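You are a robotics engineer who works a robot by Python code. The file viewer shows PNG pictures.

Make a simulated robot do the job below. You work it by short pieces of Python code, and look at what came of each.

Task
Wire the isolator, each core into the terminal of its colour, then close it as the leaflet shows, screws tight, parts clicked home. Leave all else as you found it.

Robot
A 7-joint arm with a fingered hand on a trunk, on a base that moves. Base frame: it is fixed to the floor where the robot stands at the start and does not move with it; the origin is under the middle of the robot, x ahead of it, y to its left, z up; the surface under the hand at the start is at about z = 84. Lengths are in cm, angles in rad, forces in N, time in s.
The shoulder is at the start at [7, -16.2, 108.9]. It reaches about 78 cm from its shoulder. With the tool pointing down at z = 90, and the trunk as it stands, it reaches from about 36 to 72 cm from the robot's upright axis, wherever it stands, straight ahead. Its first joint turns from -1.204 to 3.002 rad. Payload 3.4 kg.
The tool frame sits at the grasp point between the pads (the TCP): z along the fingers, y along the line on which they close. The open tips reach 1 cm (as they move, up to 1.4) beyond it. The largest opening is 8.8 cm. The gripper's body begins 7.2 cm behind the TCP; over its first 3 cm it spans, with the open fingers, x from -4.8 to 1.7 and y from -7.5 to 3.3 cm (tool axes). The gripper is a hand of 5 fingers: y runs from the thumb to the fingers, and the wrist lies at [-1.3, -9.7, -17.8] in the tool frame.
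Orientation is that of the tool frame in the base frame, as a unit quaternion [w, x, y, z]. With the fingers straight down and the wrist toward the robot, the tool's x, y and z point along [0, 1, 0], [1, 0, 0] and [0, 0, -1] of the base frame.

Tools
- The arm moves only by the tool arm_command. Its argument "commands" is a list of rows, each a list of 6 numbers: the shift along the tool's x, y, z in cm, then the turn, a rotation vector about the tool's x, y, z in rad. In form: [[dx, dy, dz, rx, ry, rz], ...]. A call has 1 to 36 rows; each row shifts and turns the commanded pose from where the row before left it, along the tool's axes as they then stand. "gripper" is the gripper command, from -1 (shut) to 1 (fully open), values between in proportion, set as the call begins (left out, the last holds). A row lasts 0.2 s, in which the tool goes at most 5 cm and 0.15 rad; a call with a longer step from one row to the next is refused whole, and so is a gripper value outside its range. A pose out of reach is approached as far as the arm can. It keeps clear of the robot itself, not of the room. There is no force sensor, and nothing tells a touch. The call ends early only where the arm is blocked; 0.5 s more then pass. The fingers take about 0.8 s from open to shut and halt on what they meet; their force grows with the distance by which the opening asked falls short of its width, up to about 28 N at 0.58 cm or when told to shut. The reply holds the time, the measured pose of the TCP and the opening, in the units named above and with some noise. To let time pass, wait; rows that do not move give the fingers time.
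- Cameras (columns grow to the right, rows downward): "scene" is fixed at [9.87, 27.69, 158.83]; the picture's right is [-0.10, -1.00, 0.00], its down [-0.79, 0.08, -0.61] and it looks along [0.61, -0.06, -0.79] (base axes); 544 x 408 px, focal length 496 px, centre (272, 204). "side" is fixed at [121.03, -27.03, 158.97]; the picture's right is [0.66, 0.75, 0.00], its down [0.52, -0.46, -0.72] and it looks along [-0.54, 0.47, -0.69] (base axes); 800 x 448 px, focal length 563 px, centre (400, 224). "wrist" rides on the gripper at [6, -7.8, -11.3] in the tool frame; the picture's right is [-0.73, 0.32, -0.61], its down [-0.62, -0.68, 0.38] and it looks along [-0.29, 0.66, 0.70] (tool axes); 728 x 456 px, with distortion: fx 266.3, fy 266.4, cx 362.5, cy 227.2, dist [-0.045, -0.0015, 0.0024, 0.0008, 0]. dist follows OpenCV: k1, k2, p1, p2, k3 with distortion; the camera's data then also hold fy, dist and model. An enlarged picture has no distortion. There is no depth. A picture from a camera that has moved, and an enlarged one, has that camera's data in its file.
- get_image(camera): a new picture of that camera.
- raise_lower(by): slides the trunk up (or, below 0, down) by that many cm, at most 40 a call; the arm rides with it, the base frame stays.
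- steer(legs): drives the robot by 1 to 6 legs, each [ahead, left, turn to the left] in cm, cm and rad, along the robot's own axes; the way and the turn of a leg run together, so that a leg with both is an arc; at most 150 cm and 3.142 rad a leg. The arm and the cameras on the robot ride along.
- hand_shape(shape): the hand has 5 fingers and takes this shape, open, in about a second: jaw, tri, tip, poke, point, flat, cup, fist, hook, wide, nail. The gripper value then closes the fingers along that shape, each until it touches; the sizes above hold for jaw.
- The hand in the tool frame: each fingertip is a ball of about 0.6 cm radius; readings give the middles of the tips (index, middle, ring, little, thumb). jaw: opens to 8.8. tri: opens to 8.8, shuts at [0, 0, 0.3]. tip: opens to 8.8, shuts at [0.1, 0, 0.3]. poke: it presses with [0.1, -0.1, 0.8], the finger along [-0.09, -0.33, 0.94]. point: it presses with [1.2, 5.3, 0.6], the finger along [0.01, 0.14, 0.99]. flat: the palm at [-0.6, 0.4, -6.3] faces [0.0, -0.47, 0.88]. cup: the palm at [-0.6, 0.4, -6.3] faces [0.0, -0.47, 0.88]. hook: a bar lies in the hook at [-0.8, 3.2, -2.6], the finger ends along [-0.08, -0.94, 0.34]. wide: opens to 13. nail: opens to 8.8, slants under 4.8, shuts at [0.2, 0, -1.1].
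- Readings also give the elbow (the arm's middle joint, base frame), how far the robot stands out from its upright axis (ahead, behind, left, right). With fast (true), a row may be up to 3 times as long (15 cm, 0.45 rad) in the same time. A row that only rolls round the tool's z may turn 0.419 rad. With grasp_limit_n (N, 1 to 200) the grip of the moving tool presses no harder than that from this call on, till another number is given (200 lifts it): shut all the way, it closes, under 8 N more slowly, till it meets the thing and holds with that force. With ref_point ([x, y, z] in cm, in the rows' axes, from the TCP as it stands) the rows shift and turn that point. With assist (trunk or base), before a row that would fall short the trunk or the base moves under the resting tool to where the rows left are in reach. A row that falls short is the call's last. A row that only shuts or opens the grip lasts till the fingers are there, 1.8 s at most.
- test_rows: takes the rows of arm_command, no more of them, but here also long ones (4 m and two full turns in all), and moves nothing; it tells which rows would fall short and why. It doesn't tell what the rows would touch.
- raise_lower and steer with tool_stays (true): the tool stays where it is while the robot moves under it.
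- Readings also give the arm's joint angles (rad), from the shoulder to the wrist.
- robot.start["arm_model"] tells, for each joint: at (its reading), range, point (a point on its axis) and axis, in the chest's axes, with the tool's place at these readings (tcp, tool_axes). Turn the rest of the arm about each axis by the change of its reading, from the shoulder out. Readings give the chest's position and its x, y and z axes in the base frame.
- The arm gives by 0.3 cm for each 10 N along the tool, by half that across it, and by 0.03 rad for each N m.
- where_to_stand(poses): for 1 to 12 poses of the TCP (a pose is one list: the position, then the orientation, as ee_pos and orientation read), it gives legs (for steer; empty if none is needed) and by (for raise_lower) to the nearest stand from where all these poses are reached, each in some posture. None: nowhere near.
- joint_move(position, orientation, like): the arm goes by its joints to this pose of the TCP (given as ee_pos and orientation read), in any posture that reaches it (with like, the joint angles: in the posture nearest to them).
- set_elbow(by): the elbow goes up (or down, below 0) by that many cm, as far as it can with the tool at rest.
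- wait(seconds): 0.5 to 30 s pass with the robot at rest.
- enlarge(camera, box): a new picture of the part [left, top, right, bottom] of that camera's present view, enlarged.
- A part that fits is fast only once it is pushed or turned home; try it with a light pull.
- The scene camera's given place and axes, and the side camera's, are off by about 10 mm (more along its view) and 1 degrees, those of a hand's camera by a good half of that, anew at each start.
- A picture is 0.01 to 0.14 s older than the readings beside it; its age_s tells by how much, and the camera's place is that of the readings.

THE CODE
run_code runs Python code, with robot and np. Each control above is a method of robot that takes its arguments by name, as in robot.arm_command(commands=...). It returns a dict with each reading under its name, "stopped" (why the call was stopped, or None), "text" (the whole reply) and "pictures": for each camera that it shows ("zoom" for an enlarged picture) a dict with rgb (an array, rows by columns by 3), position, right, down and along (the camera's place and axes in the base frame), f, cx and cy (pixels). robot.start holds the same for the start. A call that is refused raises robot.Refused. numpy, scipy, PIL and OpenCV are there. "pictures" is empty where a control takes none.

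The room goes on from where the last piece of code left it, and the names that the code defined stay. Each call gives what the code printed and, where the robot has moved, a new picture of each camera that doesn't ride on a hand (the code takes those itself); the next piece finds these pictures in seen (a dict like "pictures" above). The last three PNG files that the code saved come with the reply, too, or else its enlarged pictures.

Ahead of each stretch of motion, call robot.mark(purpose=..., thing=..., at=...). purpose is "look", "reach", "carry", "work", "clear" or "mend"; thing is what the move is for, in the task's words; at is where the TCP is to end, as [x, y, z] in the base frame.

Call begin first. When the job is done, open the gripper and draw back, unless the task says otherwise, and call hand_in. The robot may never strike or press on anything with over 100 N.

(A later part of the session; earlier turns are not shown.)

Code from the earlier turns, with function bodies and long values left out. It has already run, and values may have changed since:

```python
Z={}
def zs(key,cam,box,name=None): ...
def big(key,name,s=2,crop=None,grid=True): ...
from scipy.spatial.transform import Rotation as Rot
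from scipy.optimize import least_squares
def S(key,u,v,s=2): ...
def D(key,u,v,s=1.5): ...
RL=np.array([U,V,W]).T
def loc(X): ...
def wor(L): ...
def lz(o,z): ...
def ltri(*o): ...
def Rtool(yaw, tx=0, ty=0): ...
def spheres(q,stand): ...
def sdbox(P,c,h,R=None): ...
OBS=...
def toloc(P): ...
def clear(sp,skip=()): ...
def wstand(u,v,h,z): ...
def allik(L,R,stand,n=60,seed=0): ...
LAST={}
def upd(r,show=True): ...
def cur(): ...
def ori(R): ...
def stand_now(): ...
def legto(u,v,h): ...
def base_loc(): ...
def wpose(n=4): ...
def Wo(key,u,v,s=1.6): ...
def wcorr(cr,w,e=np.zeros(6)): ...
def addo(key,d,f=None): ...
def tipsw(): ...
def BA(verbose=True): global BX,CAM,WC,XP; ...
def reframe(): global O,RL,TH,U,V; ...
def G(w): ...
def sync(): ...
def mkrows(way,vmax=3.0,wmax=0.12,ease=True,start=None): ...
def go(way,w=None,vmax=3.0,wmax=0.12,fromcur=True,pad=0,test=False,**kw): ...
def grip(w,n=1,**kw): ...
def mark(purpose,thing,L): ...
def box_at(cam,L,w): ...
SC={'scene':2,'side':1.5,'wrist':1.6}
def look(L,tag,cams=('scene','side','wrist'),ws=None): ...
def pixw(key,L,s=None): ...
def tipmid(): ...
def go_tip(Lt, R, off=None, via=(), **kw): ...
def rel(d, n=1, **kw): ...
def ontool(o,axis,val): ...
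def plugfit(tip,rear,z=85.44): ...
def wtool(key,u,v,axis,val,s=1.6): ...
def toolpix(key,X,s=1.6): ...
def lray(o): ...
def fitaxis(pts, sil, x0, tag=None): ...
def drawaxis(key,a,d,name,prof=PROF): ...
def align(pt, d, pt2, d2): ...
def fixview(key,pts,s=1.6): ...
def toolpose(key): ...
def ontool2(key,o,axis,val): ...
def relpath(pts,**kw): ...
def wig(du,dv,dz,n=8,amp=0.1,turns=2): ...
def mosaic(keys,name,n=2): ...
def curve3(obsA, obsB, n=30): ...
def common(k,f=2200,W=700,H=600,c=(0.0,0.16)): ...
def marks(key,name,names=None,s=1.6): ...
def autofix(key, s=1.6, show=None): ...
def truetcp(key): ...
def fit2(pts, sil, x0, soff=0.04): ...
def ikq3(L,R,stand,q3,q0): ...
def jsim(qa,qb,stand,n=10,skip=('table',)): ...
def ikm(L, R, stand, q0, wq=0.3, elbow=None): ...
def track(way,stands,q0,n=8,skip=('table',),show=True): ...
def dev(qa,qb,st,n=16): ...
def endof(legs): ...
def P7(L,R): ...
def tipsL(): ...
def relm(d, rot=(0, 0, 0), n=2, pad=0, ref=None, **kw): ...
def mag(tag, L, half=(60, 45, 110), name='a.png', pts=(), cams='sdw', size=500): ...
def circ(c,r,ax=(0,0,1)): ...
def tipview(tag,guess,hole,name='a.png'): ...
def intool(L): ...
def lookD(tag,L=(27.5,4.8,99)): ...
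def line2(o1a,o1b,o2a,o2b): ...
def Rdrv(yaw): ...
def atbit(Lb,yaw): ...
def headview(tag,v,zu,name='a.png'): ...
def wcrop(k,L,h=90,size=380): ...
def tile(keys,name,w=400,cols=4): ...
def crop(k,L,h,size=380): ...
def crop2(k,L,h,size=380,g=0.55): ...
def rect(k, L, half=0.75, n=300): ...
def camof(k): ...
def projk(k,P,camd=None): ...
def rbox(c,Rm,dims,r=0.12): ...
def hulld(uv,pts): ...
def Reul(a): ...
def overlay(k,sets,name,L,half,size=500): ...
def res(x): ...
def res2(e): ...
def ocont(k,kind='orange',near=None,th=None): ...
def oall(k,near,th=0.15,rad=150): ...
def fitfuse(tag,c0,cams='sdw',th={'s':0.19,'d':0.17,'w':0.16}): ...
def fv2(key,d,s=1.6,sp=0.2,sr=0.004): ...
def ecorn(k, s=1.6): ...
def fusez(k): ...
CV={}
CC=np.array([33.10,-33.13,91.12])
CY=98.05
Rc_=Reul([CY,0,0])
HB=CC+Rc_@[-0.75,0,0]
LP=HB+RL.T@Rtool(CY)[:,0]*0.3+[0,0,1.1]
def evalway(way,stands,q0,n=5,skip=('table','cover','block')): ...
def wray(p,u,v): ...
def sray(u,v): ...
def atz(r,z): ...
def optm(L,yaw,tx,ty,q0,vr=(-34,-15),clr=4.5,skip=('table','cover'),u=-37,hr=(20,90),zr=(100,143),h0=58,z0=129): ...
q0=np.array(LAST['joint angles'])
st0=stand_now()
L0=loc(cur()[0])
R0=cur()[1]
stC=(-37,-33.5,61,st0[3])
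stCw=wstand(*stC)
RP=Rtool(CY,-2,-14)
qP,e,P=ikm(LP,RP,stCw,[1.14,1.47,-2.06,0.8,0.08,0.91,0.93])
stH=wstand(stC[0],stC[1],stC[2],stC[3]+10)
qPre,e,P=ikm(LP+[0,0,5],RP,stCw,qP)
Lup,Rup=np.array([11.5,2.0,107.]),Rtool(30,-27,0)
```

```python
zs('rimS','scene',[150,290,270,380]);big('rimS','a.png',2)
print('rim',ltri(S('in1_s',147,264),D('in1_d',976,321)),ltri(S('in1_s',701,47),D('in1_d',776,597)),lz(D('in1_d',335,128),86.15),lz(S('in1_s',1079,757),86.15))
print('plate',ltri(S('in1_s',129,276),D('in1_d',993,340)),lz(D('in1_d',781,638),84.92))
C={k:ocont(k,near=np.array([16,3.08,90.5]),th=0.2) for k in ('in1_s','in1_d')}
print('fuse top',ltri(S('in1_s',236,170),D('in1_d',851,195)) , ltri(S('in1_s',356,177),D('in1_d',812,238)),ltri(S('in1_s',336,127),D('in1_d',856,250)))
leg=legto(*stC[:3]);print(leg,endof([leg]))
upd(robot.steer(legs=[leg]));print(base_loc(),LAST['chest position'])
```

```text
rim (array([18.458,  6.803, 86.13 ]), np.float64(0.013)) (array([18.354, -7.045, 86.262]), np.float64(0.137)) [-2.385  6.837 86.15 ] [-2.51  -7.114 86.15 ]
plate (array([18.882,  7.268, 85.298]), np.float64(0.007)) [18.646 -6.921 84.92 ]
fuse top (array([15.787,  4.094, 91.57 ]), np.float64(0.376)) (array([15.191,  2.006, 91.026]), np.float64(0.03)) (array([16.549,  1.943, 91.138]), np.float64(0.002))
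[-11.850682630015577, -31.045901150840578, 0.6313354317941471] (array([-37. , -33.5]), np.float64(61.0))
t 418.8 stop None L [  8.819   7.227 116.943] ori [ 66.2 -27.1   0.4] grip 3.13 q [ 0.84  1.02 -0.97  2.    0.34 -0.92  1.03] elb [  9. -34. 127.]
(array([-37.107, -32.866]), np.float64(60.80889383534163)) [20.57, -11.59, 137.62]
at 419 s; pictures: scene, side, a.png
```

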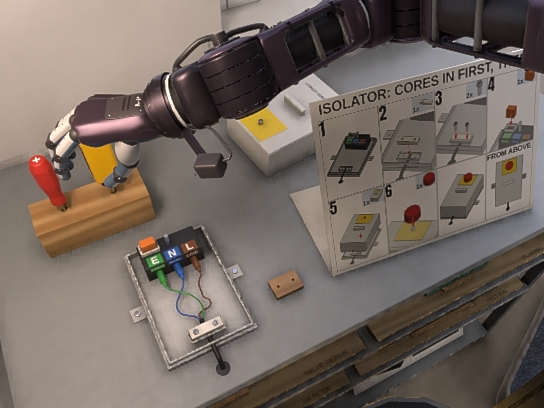

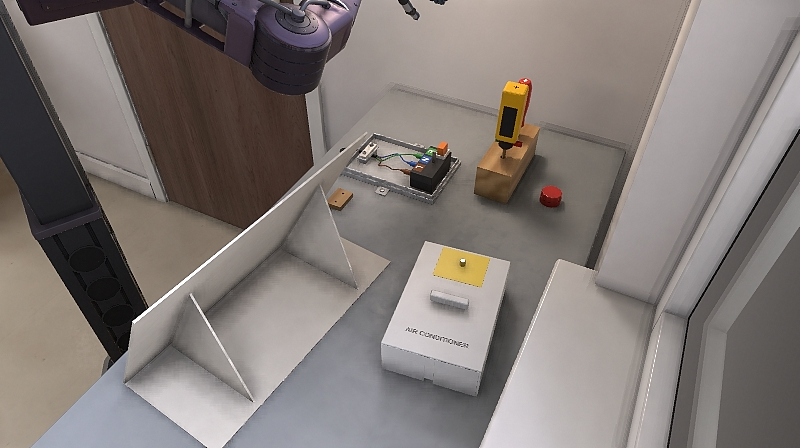

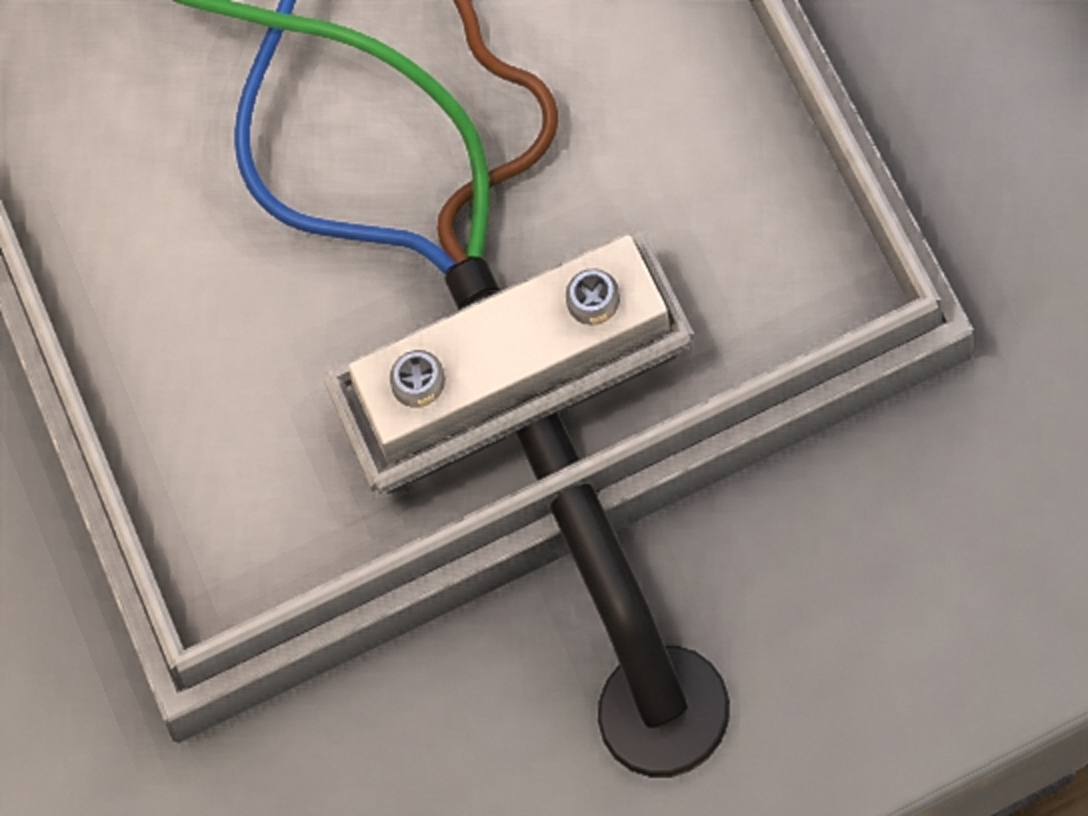

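```python
pl=np.array([lz(S('rimS',167,720),85.3),lz(S('rimS',972,329),85.3),lz(D('in1_d',781,638),85.3),lz(D('in1_d',993,340),85.3)]);print(pl,pl.mean(0))
print(lz(S('rimS',175,741),84.32),lz(D('in1_d',781,667),84.32))
print('rim',lz(S('rimS',172,668),86.13),lz(S('rimS',937,302),86.13),lz(D('in1_d',776,597),86.13))
stH=stand_now();stL=(stH[0],stH[1],stH[2],stH[3]-10)
qP,e,P=ikm(LP,RP,stL,qP);print('pick',qP.round(2),e,{k:round(float(v.min()),1) for k,v in clear(spheres(qP,stL),('table','cover')).items() if v.min()<9})
qPre,e,P=ikm(LP+[0,0,3.5],RP,stL,qP+[0.05,0.1,0.1,0,0,0,0]);print('pre',qPre.round(2),e,{k:round(float(v.min()),1) for k,v in clear(spheres(qPre,stL),('table','cover')).items() if v.min()<9})
qU=np.array(LAST['joint angles']);print(dev(qU,qPre,stH));jsim(qU,qPre,stH)
```

```text
[[-2.853  7.34  85.3  ]
 [-2.819 -7.38  85.3  ]
 [18.809 -7.323 85.3  ]
 [18.88   7.257 85.3  ]] [ 8.004 -0.026 85.3  ]
[-2.859  7.353 84.32 ] [18.872 -7.351 84.32 ]
rim [-2.414  6.963 86.13 ] [-2.43  -6.906 86.13 ] [18.369 -6.765 86.13 ]
pick [ 1.1   1.46 -2.07  0.78  0.11  0.91  0.89] 1.8516991605204458e-06 {'leaf': 4.8}
pre [ 1.19  1.57 -1.95  0.9  -0.16  0.9   1.06] 4.692026392874208e-05 {'leaf': 6.8}
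[10.6  0.1 32.1]
  0.0 tcp [  9.   7. 117.] zdir [ 0.2  0.4 -0.9] elb [ 10. -34. 127.] {}
  0.1 tcp [ 12.   7. 116.] zdir [ 0.2  0.4 -0.9] elb [ 10. -35. 128.] {}
  0.2 tcp [ 16.   6. 114.] zdir [ 0.3  0.4 -0.9] elb [ 10. -36. 129.] {}
  0.3 tcp [ 20.   4. 113.] zdir [ 0.3  0.4 -0.9] elb [ 10. -38. 130.] {}
  0.4 tcp [ 23.   1. 111.] zdir [ 0.3  0.4 -0.8] elb [ 11. -39. 131.] {}
  0.5 tcp [ 26.  -3. 110.] zdir [ 0.3  0.4 -0.9] elb [ 11. -40. 132.] {}
  0.6 tcp [ 29.  -8. 108.] zdir [ 0.4  0.3 -0.9] elb [ 10. -42. 133.] {'leaf': 5.5}
  0.7 tcp [ 31. -13. 107.] zdir [ 0.3  0.3 -0.9] elb [ 10. -43. 134.] {'leaf': 5.5}
  0.8 tcp [ 33. -20. 106.] zdir [ 0.3  0.2 -0.9] elb [ 10. -45. 135.] {}
  0.9 tcp [ 33. -27. 106.] zdir [ 0.3  0.2 -0.9] elb [  9. -46. 135.] {}
  1.0 tcp [ 33. -34. 106.] zdir [ 0.2  0.1 -1. ] elb [  9. -48. 136.] {}
at 419 s; pictures: none, as the robot has not moved
```

```python
pz=P7(LP+[0,0,13.5],RP)
r=upd(robot.joint_move(position=pz[:3],orientation=pz[3:],like=[float(a) for a in qPre]))
st=stand_now();q=np.array(LAST['joint angles']);print(st)
for dz in (0,-10): print(dz,{k:round(float(v.min()),1) for k,v in clear(spheres(q,(st[0],st[1],st[2],st[3]+dz)),('table',)).items() if v.min()<12})
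```

```text
t 421.4 stop None L [ 32.998 -33.971 105.583] ori [ 98.2  -2.1 -13.8] grip 3.13 q [ 0.85  1.56 -1.61  0.89 -0.15  0.91  1.05] elb [  9. -48. 136.]
(20.6, -11.59, np.float64(1.4531267527264402), 137.96)
0 {'leaf': 11.9}
-10 {'leaf': 6.9, 'sill': 9.7, 'cover': 6.5}
at 421 s; pictures: scene, side
```

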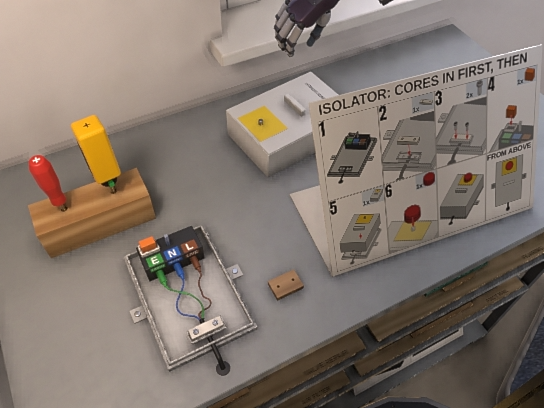

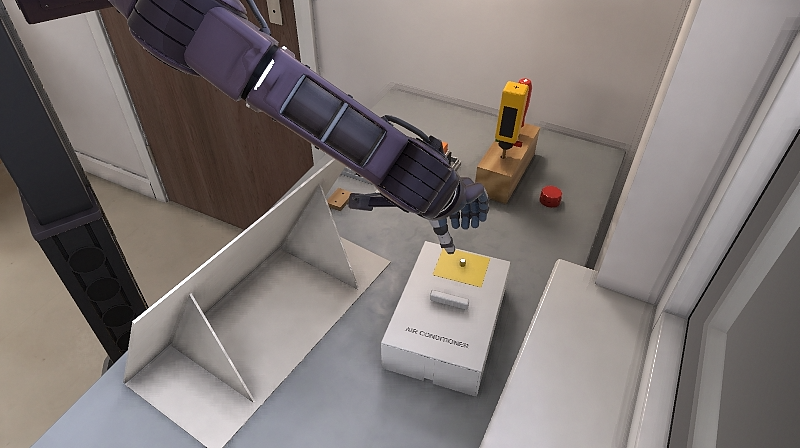

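```python
upd(robot.raise_lower(by=-10.5))
look(HB+[0,0,2.0],'cv2',ws={'wrist':330,'scene':110,'side':170})
print((tipsL()-HB)@Rc_)
```

```text
t 423.2 stop None L [ 33.095 -34.     95.223] ori [ 98.1  -2.2 -13.8] grip 3.13 q [ 0.94  1.55 -1.7   0.88 -0.14  0.91  1.05] elb [  8. -47. 126.]
[[ 2.207  0.498  3.689]
 [ 2.13  -0.823  4.135]
 [ 2.24  -2.22   4.658]
 [ 2.127 -2.982  6.036]
 [-2.487  0.065  3.716]]
at 423 s; pictures: scene, side, a.png, b.png, c.png
```

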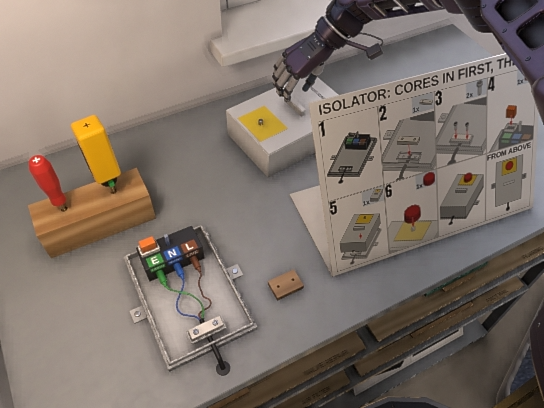

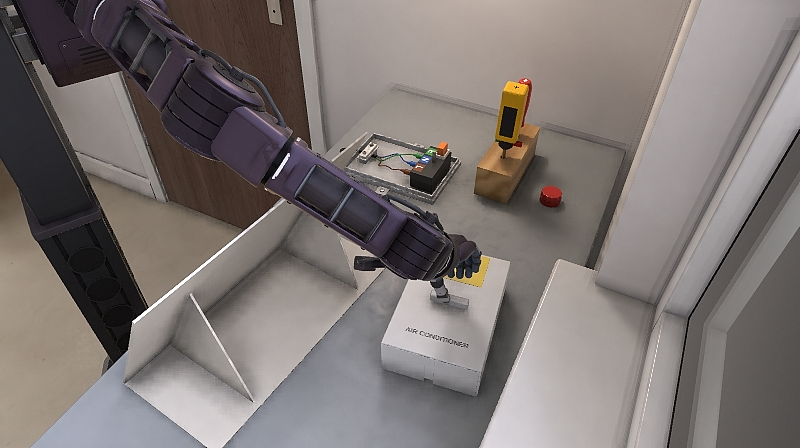

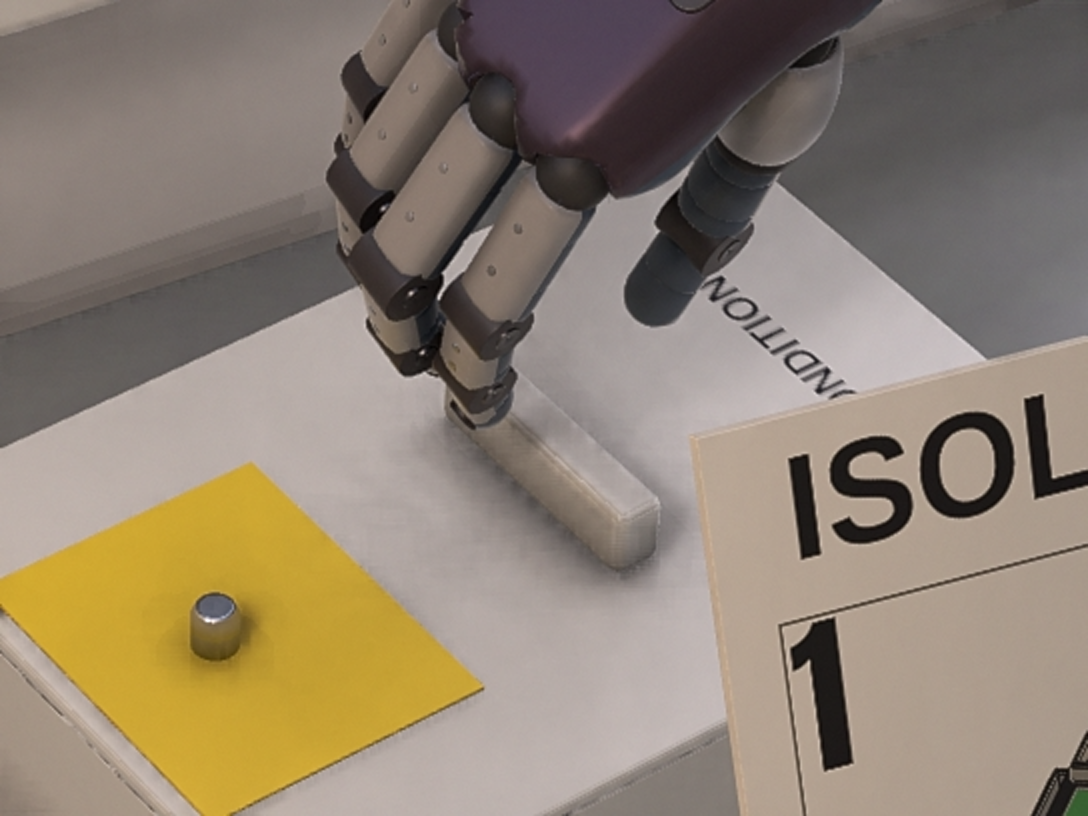

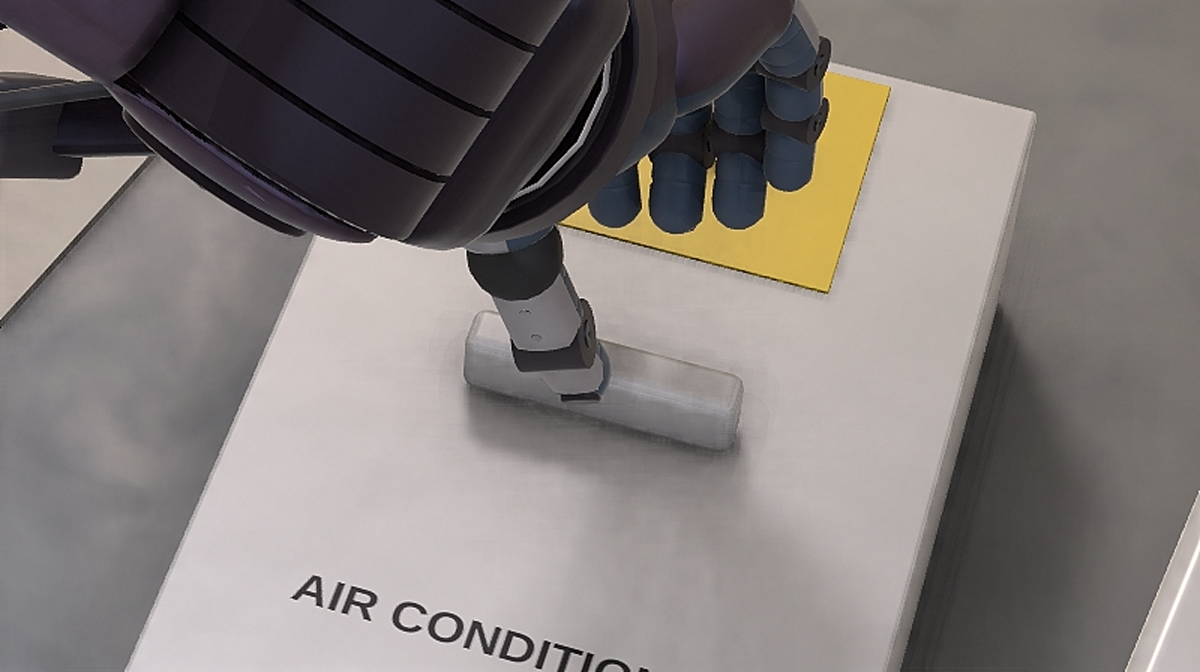

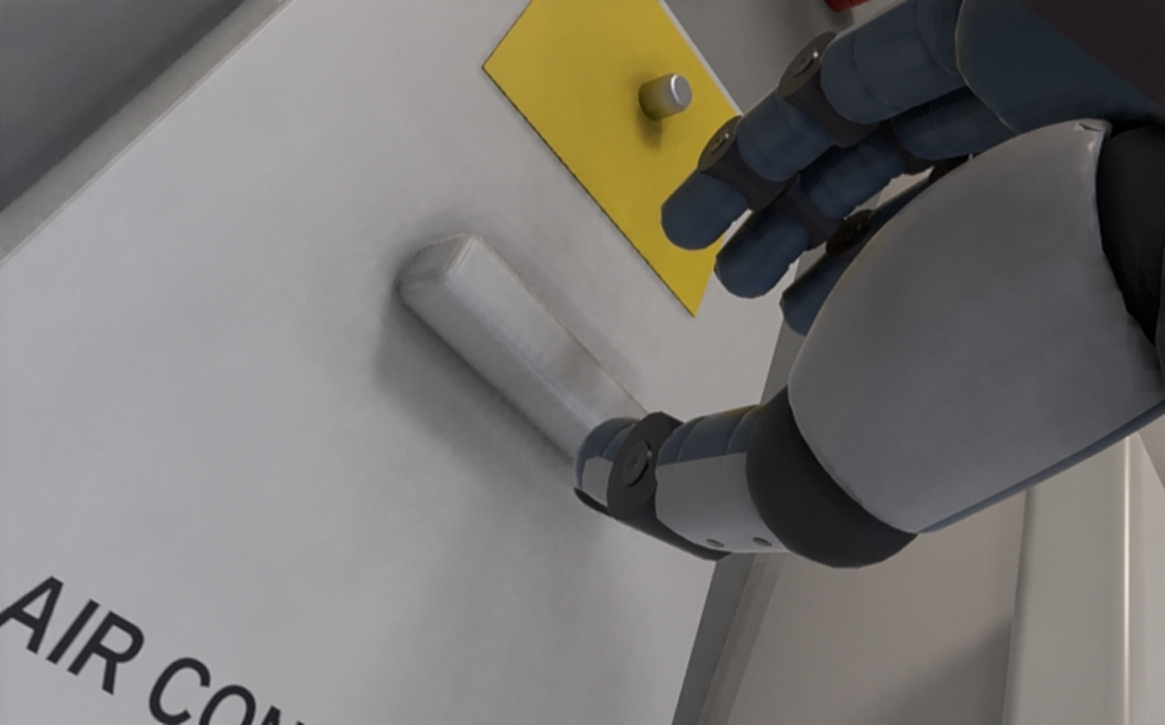

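```python
for n in ('y1','y2','y3','y4','stud'): XP[n]=wor(CV[n])
fv2('cv2_w',{'y3':(483,66),'y2':(694,317),'stud':(680,92)})
th,e=ltri(S('cv2_s',655,296),D('cv2_d',582,374),Wo('cv2_w',611,458));print('thumb',(th-HB)@Rc_,e)
ix,e=ltri(S('cv2_s',479,397),D('cv2_d',615,200),Wo('cv2_w',692,218));print('index',(ix-HB)@Rc_,e)
md,e=ltri(D('cv2_d',676,206),Wo('cv2_w',749,266));print('middle',(md-HB)@Rc_,e)
print(truetcp('cv2_w')-loc(cur()[0]))
```

```text
view fix [ 0.062 -0.114  0.051] [ 0.139 -0.006  0.177] res [-0.3  1.2 -0.6  0.1  1.  -1.6]
thumb [-2.378  0.065  3.78 ] 0.095
index [2.336 0.557 3.882] 0.017
middle [ 2.217 -0.764  4.327] 0.015
[-0.112  0.046  0.26 ]
at 423 s; pictures: none, as the robot has not moved
```

```python
ey=Rc_[:,0]
d=0.05*ey+[0,0,-3.0]
relm(d,rot=2.5*ey,n=4)
grip(0.3,n=1,grasp_limit_n=6)
print(LAST['fingertips'],((tipsL()-HB)@Rc_).round(2))
look(HB+[0,0,1.0],'cv3',ws={'wrist':330,'scene':110,'side':170})
```

```text
t 424.8 stop None L [ 32.997 -33.949  92.133] ori [ 98.2  -2.1 -11.3] grip 3.13 q [ 0.85  1.43 -1.73  0.7  -0.03  0.99  1.  ] elb [  9. -45. 123.]
t 426.5 stop None L [ 32.975 -33.897  92.163] ori [ 98.2  -2.  -11.4] grip 0.56 q [ 0.86  1.44 -1.73  0.7  -0.03  0.99  1.  ] elb [  9. -45. 123.]
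tips [[32.44, -33.2, 91.75], [33.2, -35.13, 91.79]] [0.51, 0.75, 0.35] [0.02, -1.26, 0.33]
[[0.51, 0.75, 0.35], [-0.86, 1.03, 0.31], [-2.34, 0.91, 0.04], [-3.42, 0.52, -0.95], [0.02, -1.26, 0.33]] [[ 0.77  0.66  0.63]
 [ 1.04 -0.67  0.94]
 [ 0.91 -2.07  1.5 ]
 [ 0.48 -2.93  2.67]
 [-1.24  0.18  0.67]]
at 427 s; pictures: scene, side, a.png, b.png, c.png
```

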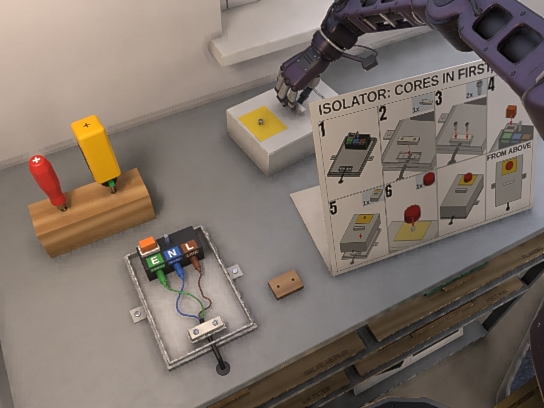

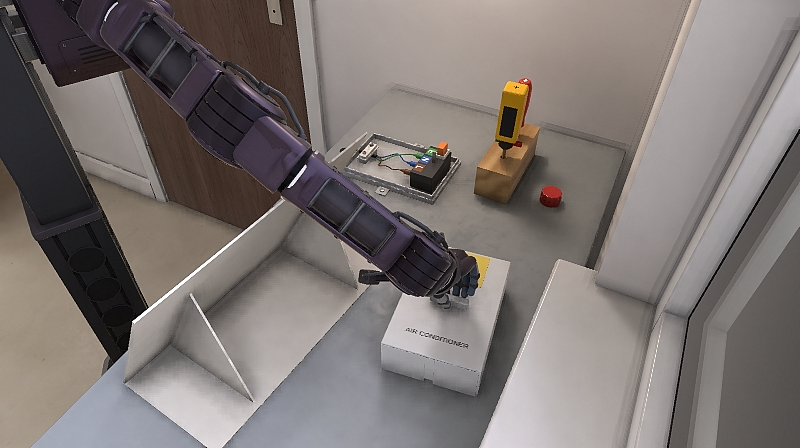

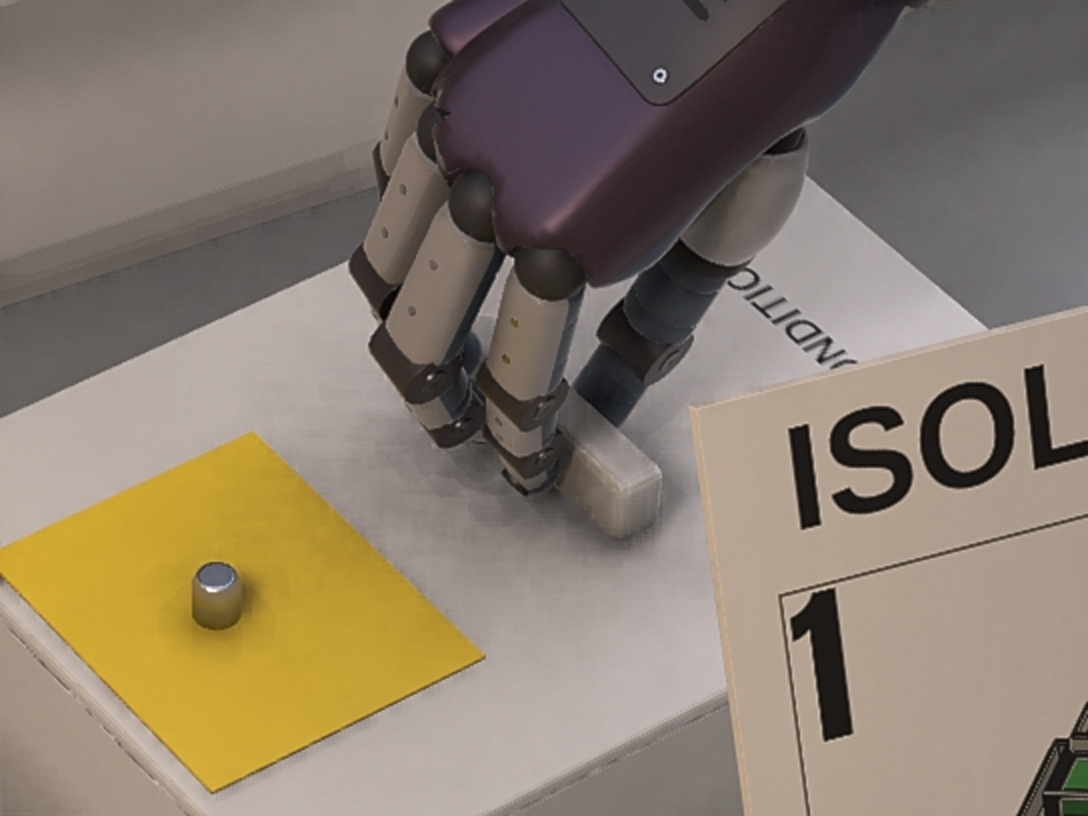

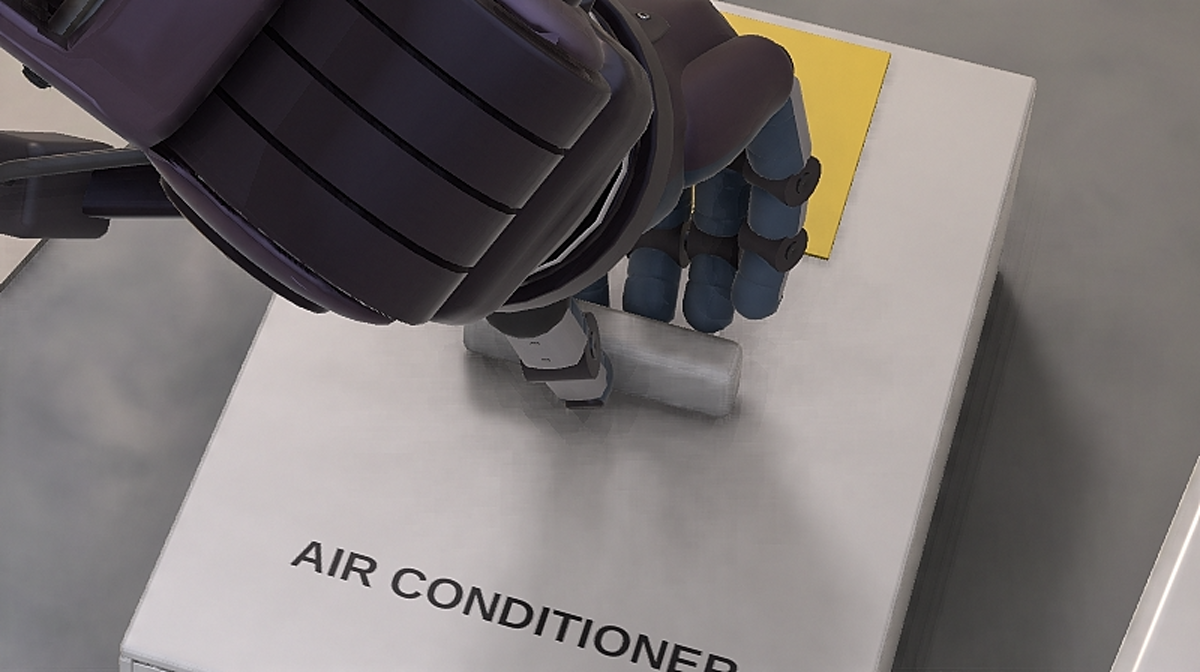

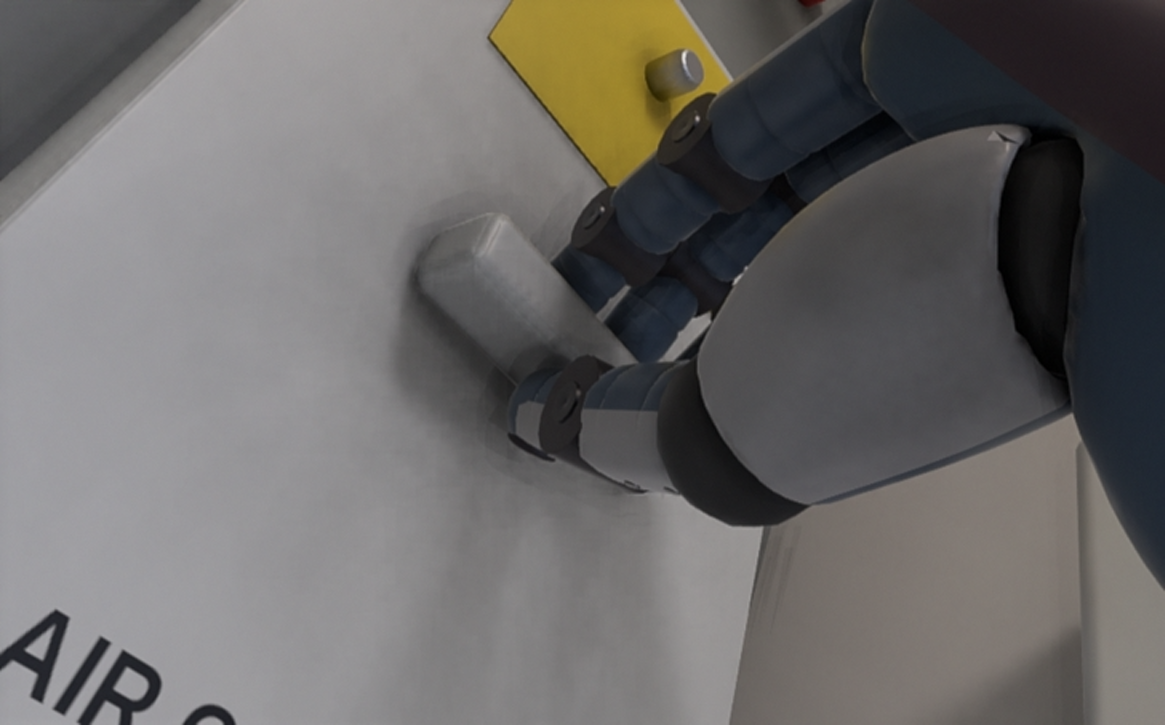

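```python
pG,RG_=cur();LG=loc(pG);RGl=RL.T@RG_
def covpts(c,Rm):
    g=[[x,y,z] for x in np.linspace(-10.85,10.85,9) for y in np.linspace(-7.32,7.32,7) for z in (0,-3.4,-6.8) if abs(x)>10.8 or abs(y)>7.3]
    return np.array(g)@Rm.T+c
def tcp_for(c,yaw):
    Q=Reul([yaw-CY,0,0]);return (np.array(c,float)+Q@(LG-CC),RL@Q@RGl)
cw=[((33.1,-33.13,91.12),CY),((32.8,-32.5,94.5),CY),((29,-26,99.3),88),((20.5,-15,100.3),54),((11.5,-5,100.3),15),((8,0,99.6),0),((8,0,92.1),0)]
for (c0_,y0),(c1_,y1) in zip(cw[:-2],cw[1:-1]):
    mn={}
    for t in np.linspace(0,1,8):
        P=covpts(np.array(c0_)*(1-t)+np.array(c1_)*t,Reul([y0*(1-t)+y1*t,0,0]))
        for k,v in OBS.items():
            if k not in('table','cover'): mn[k]=min(mn.get(k,99),sdbox(P,*v).min())
    print(c1_,{k:round(float(v),1) for k,v in mn.items() if v<6})
way=[tcp_for(*w) for w in cw]
track(way,stand_now(),LAST['joint angles'],skip=('table','cover'))
go(way[1:],test=True)
```

```text
(32.8, -32.5, 94.5) {'sill': 4.5}
(29, -26, 99.3) {'leafrib': 3.5, 'sill': 4.5}
(20.5, -15, 100.3) {'leaf': 2.2, 'leafrib': 0.2, 'wood': 4.0, 'block': 4.9}
(11.5, -5, 100.3) {'leaf': 3.0, 'leafrib': 3.2, 'wood': 2.8, 'yellow': 4.8, 'block': 4.7}
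(8, 0, 99.6) {'wood': 3.9, 'yellow': 5.6, 'block': 4.3}
   [ 32.7 -33.3  95.5] q [ 0.96  1.53 -1.7   0.85 -0.2   0.95  1.12] err 0.00 elbow [  9. -47. 125.] {}
   [ 28.7 -26.7 100.3] q [ 0.96  1.72 -1.46  1.43 -0.73  0.57  1.81] err 0.00 elbow [  7. -51. 129.] {}
   [ 19.9 -15.5 101.3] q [ 2.92  2.49 -2.51  2.09 -2.38  1.29  2.95] err 5.53 elbow [ -3. -47. 104.] {'leaf': -2.0}
   [ 10.7  -5.  101.3] q [ 2.92  2.51 -2.51  2.06 -2.2   1.2   2.95] err 22.76 elbow [ -4. -47. 104.] {'leaf': -2.7}
   [  7.3   0.2 100.6] q [ 2.92  2.51 -2.51  2.01 -2.08  1.13  2.95] err 30.37 elbow [ -4. -47. 104.] {'leaf': -3.0}
   [ 7.3  0.2 93.1] q [ 2.92  2.51 -2.51  1.86 -2.02  1.16  2.95] err 30.92 elbow [ -4. -47. 104.] {'leaf': -4.3}
24 would fall short: row 19, 20, 21, 22, 23, 24 (row 19: joint 1, 2 at its end (1 is at the shoulder); short by 1.4 cm and 0.052 rad; another posture of the arm reaches the last pose; with assist the robot looks for a place from which the rows are in reach)
fingertips at the last pose, as now bent (base frame): [[49.5, 36.6, 92.5], [50.2, 35.5, 92.9], [50.5, 34.2, 93.5], [50.5, 33.1, 94.7], [47.8, 35.5, 92.7]]
at 427 s; pictures: scene, side
```

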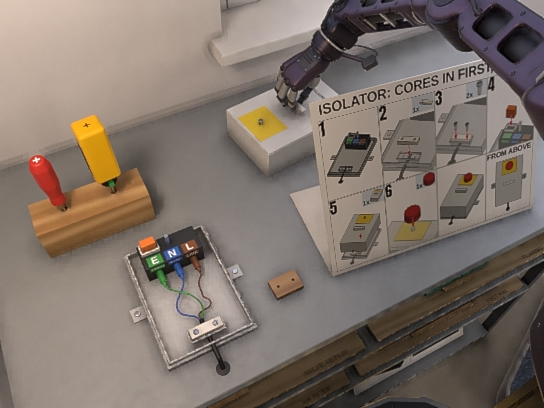

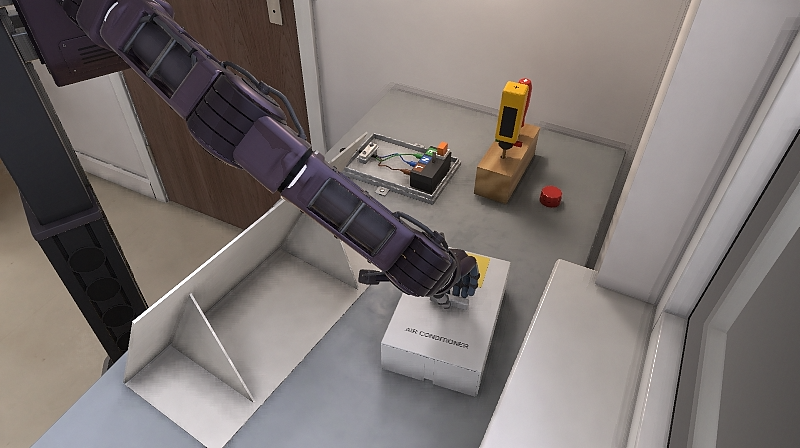

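```python
def simway(way,st,q0,step=1.5,skip=('table','cover'),verbose=True):
    q=np.array(q0,float);out=[]
    for (L0,R0),(L1,R1) in zip(way[:-1],way[1:]):
        rv=Rot.from_matrix(R1@R0.T).as_rotvec();n=int(max(np.linalg.norm(L1-L0)/step,np.linalg.norm(rv)/0.06))+1
        for t in np.linspace(0,1,n+1)[1:]:
            q,e,P=ikm(L0*(1-t)+L1*t,Rot.from_rotvec(rv*t).as_matrix()@R0,st,q)
            c=min(float(v.min()) for v in clear(spheres(q,st),skip).values());out.append(np.r_[q,e,c,loc(P[3])])
            if e>1: break
        if verbose: print('  ',L1.round(1),q.round(2),'e %.2f c %.1f'%(e,c),loc(P[3]).round(0))
        if e>1: break
    return np.array(out)
st=stand_now();qn=np.array(LAST['joint angles'])
for dz in (9,15):
    s2=(st[0],st[1],st[2],st[3]+dz);print('trunk +',dz)
    cw=[((33.1,-33.13,92.6+dz),CY),((30,-26,max(100.5,89+dz)),88),((26,-20,max(100.5,87+dz)),72),((21,-13.5,100.5),54),((12,-4.5,100.3),15),((8,0,99.6),0),((8,0,92.1),0)]
    way=[tcp_for(*w) for w in cw];q1,_,_=ikm(*way[0],s2,qn)
    o=simway(way,s2,q1);print('min |q6|',np.abs(o[:,5]).min().round(2),'clr',o[:,8].min().round(1))
```

```text
trunk + 9
   [ 29.7 -26.7 101.5] [ 0.98  1.55 -1.7   1.22 -0.33  0.5   1.4 ] e 0.00 c 5.6 [  9. -47. 135.]
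   [ 25.6 -20.6 101.5] [-0.43  1.3   0.07  1.6  -1.92  0.52  2.95] e 0.00 c -0.5 [  6. -50. 128.]
   [ 20.4 -14.  101.5] [ 0.05  0.45  0.39  1.84 -2.79  1.33  2.95] e 0.00 c 3.6 [ -5. -38. 110.]
   [ 11.2  -4.5 101.3] [ 0.08  0.37  0.42  1.85 -2.81  1.36  2.95] e 2.10 c 4.0 [ -6. -36. 109.]
min |q6| 0.2 clr -0.5
trunk + 15
   [ 29.7 -26.7 105. ] [ 0.93  1.49 -1.73  1.15 -0.16  0.49  1.25] e 0.00 c 7.0 [  9. -46. 139.]
   [ 25.6 -20.6 103. ] [ 1.56  1.4  -2.47  1.49 -0.39 -0.07  1.83] e 0.00 c 0.9 [ 10. -43. 141.]
   [ 20.4 -14.  101.5] [ 1.54  1.17 -2.49  1.69  0.11 -0.6   1.76] e 0.00 c 3.6 [ 11. -36. 140.]
   [ 11.2  -4.5 101.3] [ 1.42  0.69 -2.25  1.63  0.73 -1.28  2.13] e 0.00 c 12.6 [  8. -22. 137.]
   [  7.3   0.2 100.6] [ 1.4   0.43 -2.25  1.38  1.03 -1.36  2.27] e 0.00 c 14.0 [  4. -15. 136.]
   [ 7.3  0.2 93.1] [ 1.2   0.32 -2.26  1.07  1.01 -1.22  2.23] e 0.00 c 6.7 [  0. -14. 130.]
min |q6| 0.03 clr 0.7
at 427 s; pictures: none, as the robot has not moved
```

```python
mark('carry','cover',(7.3,0.2,93.1))
grip(0.3,n=1,grasp_limit_n=22)
relpath([[0,0,0.3],[0,0,0.8],[0,0,1.4],[0,0,1.8]])
print(LAST['fingertips'])
zs('cv4_d','side',[340,232,640,400]);big('cv4_d','b.png',1.5)
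zs('cv4_s','scene',[215,60,355,165]);big('cv4_s','a.png',2)
zs('cv4_w','wrist',box_at('wrist',HB+[0,0,2.8],330));big('cv4_w','c.png',1.6)
```

```text
t 427.2 stop None L [ 32.839 -33.938  92.333] ori [ 98.2  -2.  -11.4] grip 0.47 q [ 0.86  1.44 -1.73  0.7  -0.03  0.99  0.99] elb [  9. -45. 123.]
tips [[32.42, -33.19, 91.83], [33.08, -35.03, 91.98]] [0.41, 0.78, 0.46] [-0.02, -1.13, 0.32]
t 428.5 stop None L [ 33.114 -33.9    93.923] ori [ 98.2  -2.  -11.4] grip 0.48 q [ 0.91  1.49 -1.71  0.78 -0.12  0.97  1.05] elb [  9. -46. 124.]
[[0.5, 0.76, 0.43], [-0.94, 0.93, 0.36], [-2.27, 0.81, 0.0], [-3.48, 0.38, -0.99], [-0.02, -1.13, 0.32]]
at 429 s; pictures: scene, side, b.png, a.png, c.png
```

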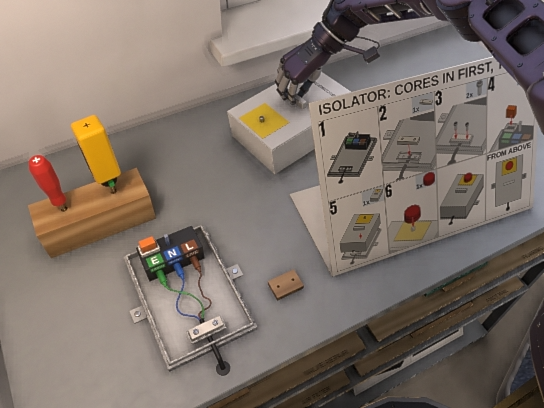

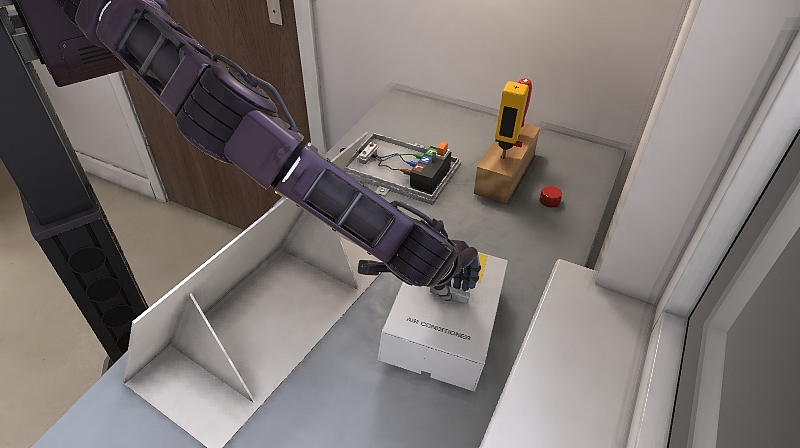

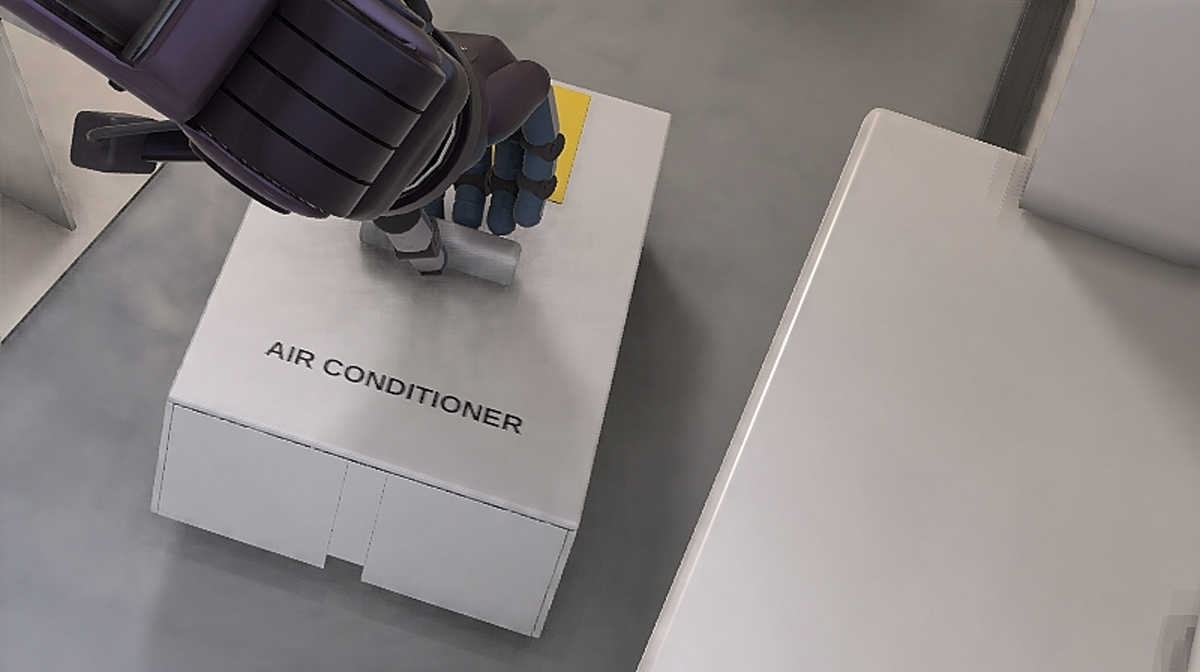

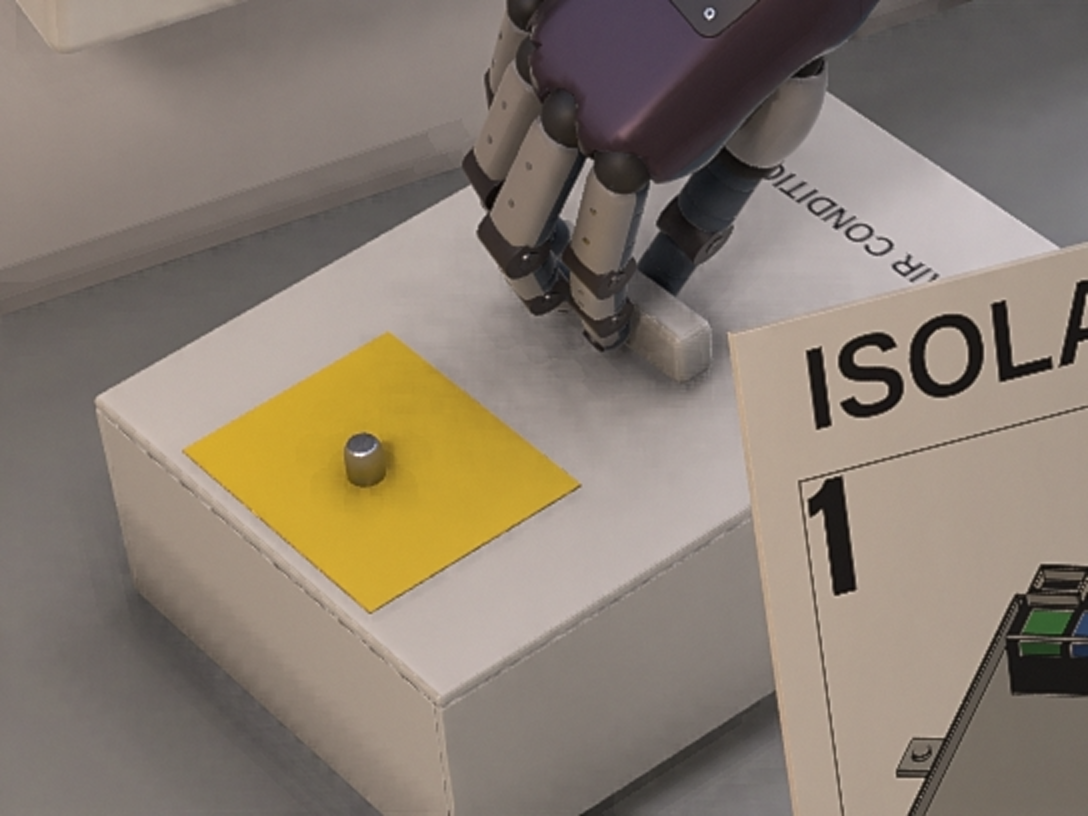

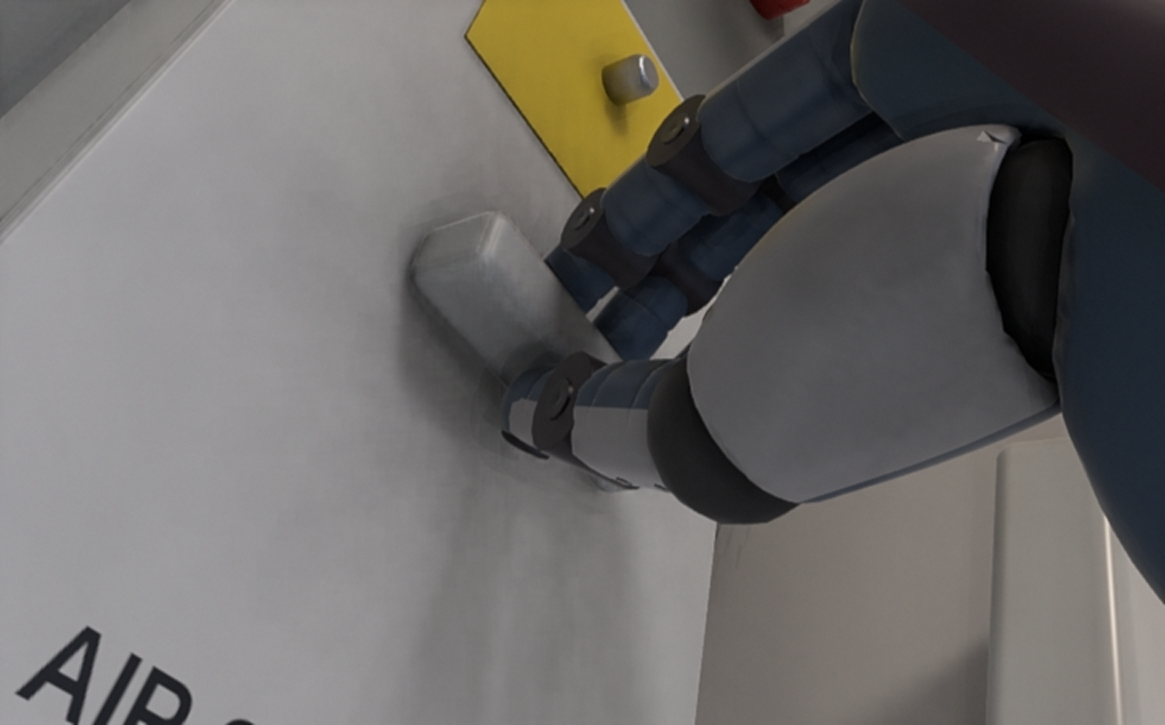

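```python
CM={'y1':(10.355,-3.98,0.045),'y2':(3.825,-3.98,0.045),'y3':(3.825,3.98,0.045),'y4':(10.355,3.98,0.045),'stud':(7.52,0,1.07),
 'c1':(10.85,-7.31,-0.12),'c2':(-10.85,-7.31,-0.1),'c3':(-10.85,7.31,-0.1),'c4':(10.87,7.29,-0.13),
 'b1':(10.85,-7.31,-6.8),'b2':(-10.85,-7.31,-6.8),'b3':(-10.85,7.31,-6.8),'b4':(10.85,7.31,-6.8)}
def fitcov(obs,x0):
    # obs: list of (key,name,u,v) in the pixels of the shown pictures
    def res(x):
        Rm=Rot.from_euler('ZYX',x[3:],degrees=True).as_matrix();r=[]
        for k,n,u,v in obs: r+=list(projk(k,Rm@CM[n]+x[:3])[0]*SC[Z[k]['cam']]-[u,v])
        return np.array(r)
    s=least_squares(res,x0,loss='soft_l1',f_scale=2);x=s.x
    print('cover centre',x[:3].round(2),'yaw %.1f pitch(front down) %.1f roll(left up) %.1f'%tuple(x[3:]),'res',np.abs(s.fun).max().round(1))
    return x[:3],Rot.from_euler('ZYX',x[3:],degrees=True).as_matrix()
cC,cR=fitcov([('cv4_s','y1',183,452),('cv4_s','y2',388,332),('cv4_s','y3',581,485),('cv4_s','y4',371,612),('cv4_s','stud',363,442),('cv4_s','c1',95,403),('cv4_s','c4',440,703),
 ('cv4_d','c1',671,114),('cv4_d','c2',578,525),('cv4_d','c3',167,399),('cv4_d','b2',540,637),('cv4_d','b3',151,511),('cv4_d','y1',591,96)],[33,-33,92.8,98,5,0])
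for n in ('b1','b2','b3','b4'): print(n,(cR@CM[n]+cC).round(2))
print(((tipsL()+[-0.1,0.05,0.22]-cC)@cR).round(2))
```

```text
cover centre [ 32.97 -33.19  92.77] yaw 100.1 pitch(front down) 5.1 roll(left up) 4.9 res 3.3
b1 [ 37.79 -22.02  84.44]
b2 [ 41.57 -43.31  86.35]
b3 [ 27.21 -45.74  87.6 ]
b4 [ 23.43 -24.46  85.68]
[[ 0.06  0.52  0.85]
 [ 0.14 -0.84  1.34]
 [-0.1  -2.01  2.03]
 [-0.71 -2.89  3.25]
 [-1.86  0.1   0.86]]
at 429 s; pictures: none, as the robot has not moved
```

```python
Q=Reul([98,0,0])@cR.T;rv=np.degrees(Rot.from_matrix(Q).as_rotvec());print(rv)
relm([-0.6,0.3,1.6],rot=rv,n=4,pad=3)
print(LAST['fingertips'])
zs('cv5_d','side',[340,222,640,390]);big('cv5_d','b.png',1.5)
zs('cv5_s','scene',[215,55,355,160]);big('cv5_s','a.png',2)
zs('cv5_w','wrist',box_at('wrist',HB+[-0.6,0.3,4.4],330));big('cv5_w','c.png',1.6)
```

```text
[ 5.771 -4.053 -1.848]
t 430.4 stop None L [ 32.241 -33.683  95.573] ori [ 96.4  -7.  -15.9] grip 0.32 q [ 0.88  1.61 -1.71  0.99  0.05  0.84  0.92] elb [  8. -49. 126.]
[[0.5, 0.76, 0.43], [-0.94, 0.93, 0.36], [-2.32, 0.77, -0.08], [-3.48, 0.38, -0.99], [-0.05, -1.16, 0.27]]
at 430 s; pictures: scene, side, b.png, a.png, c.png
```

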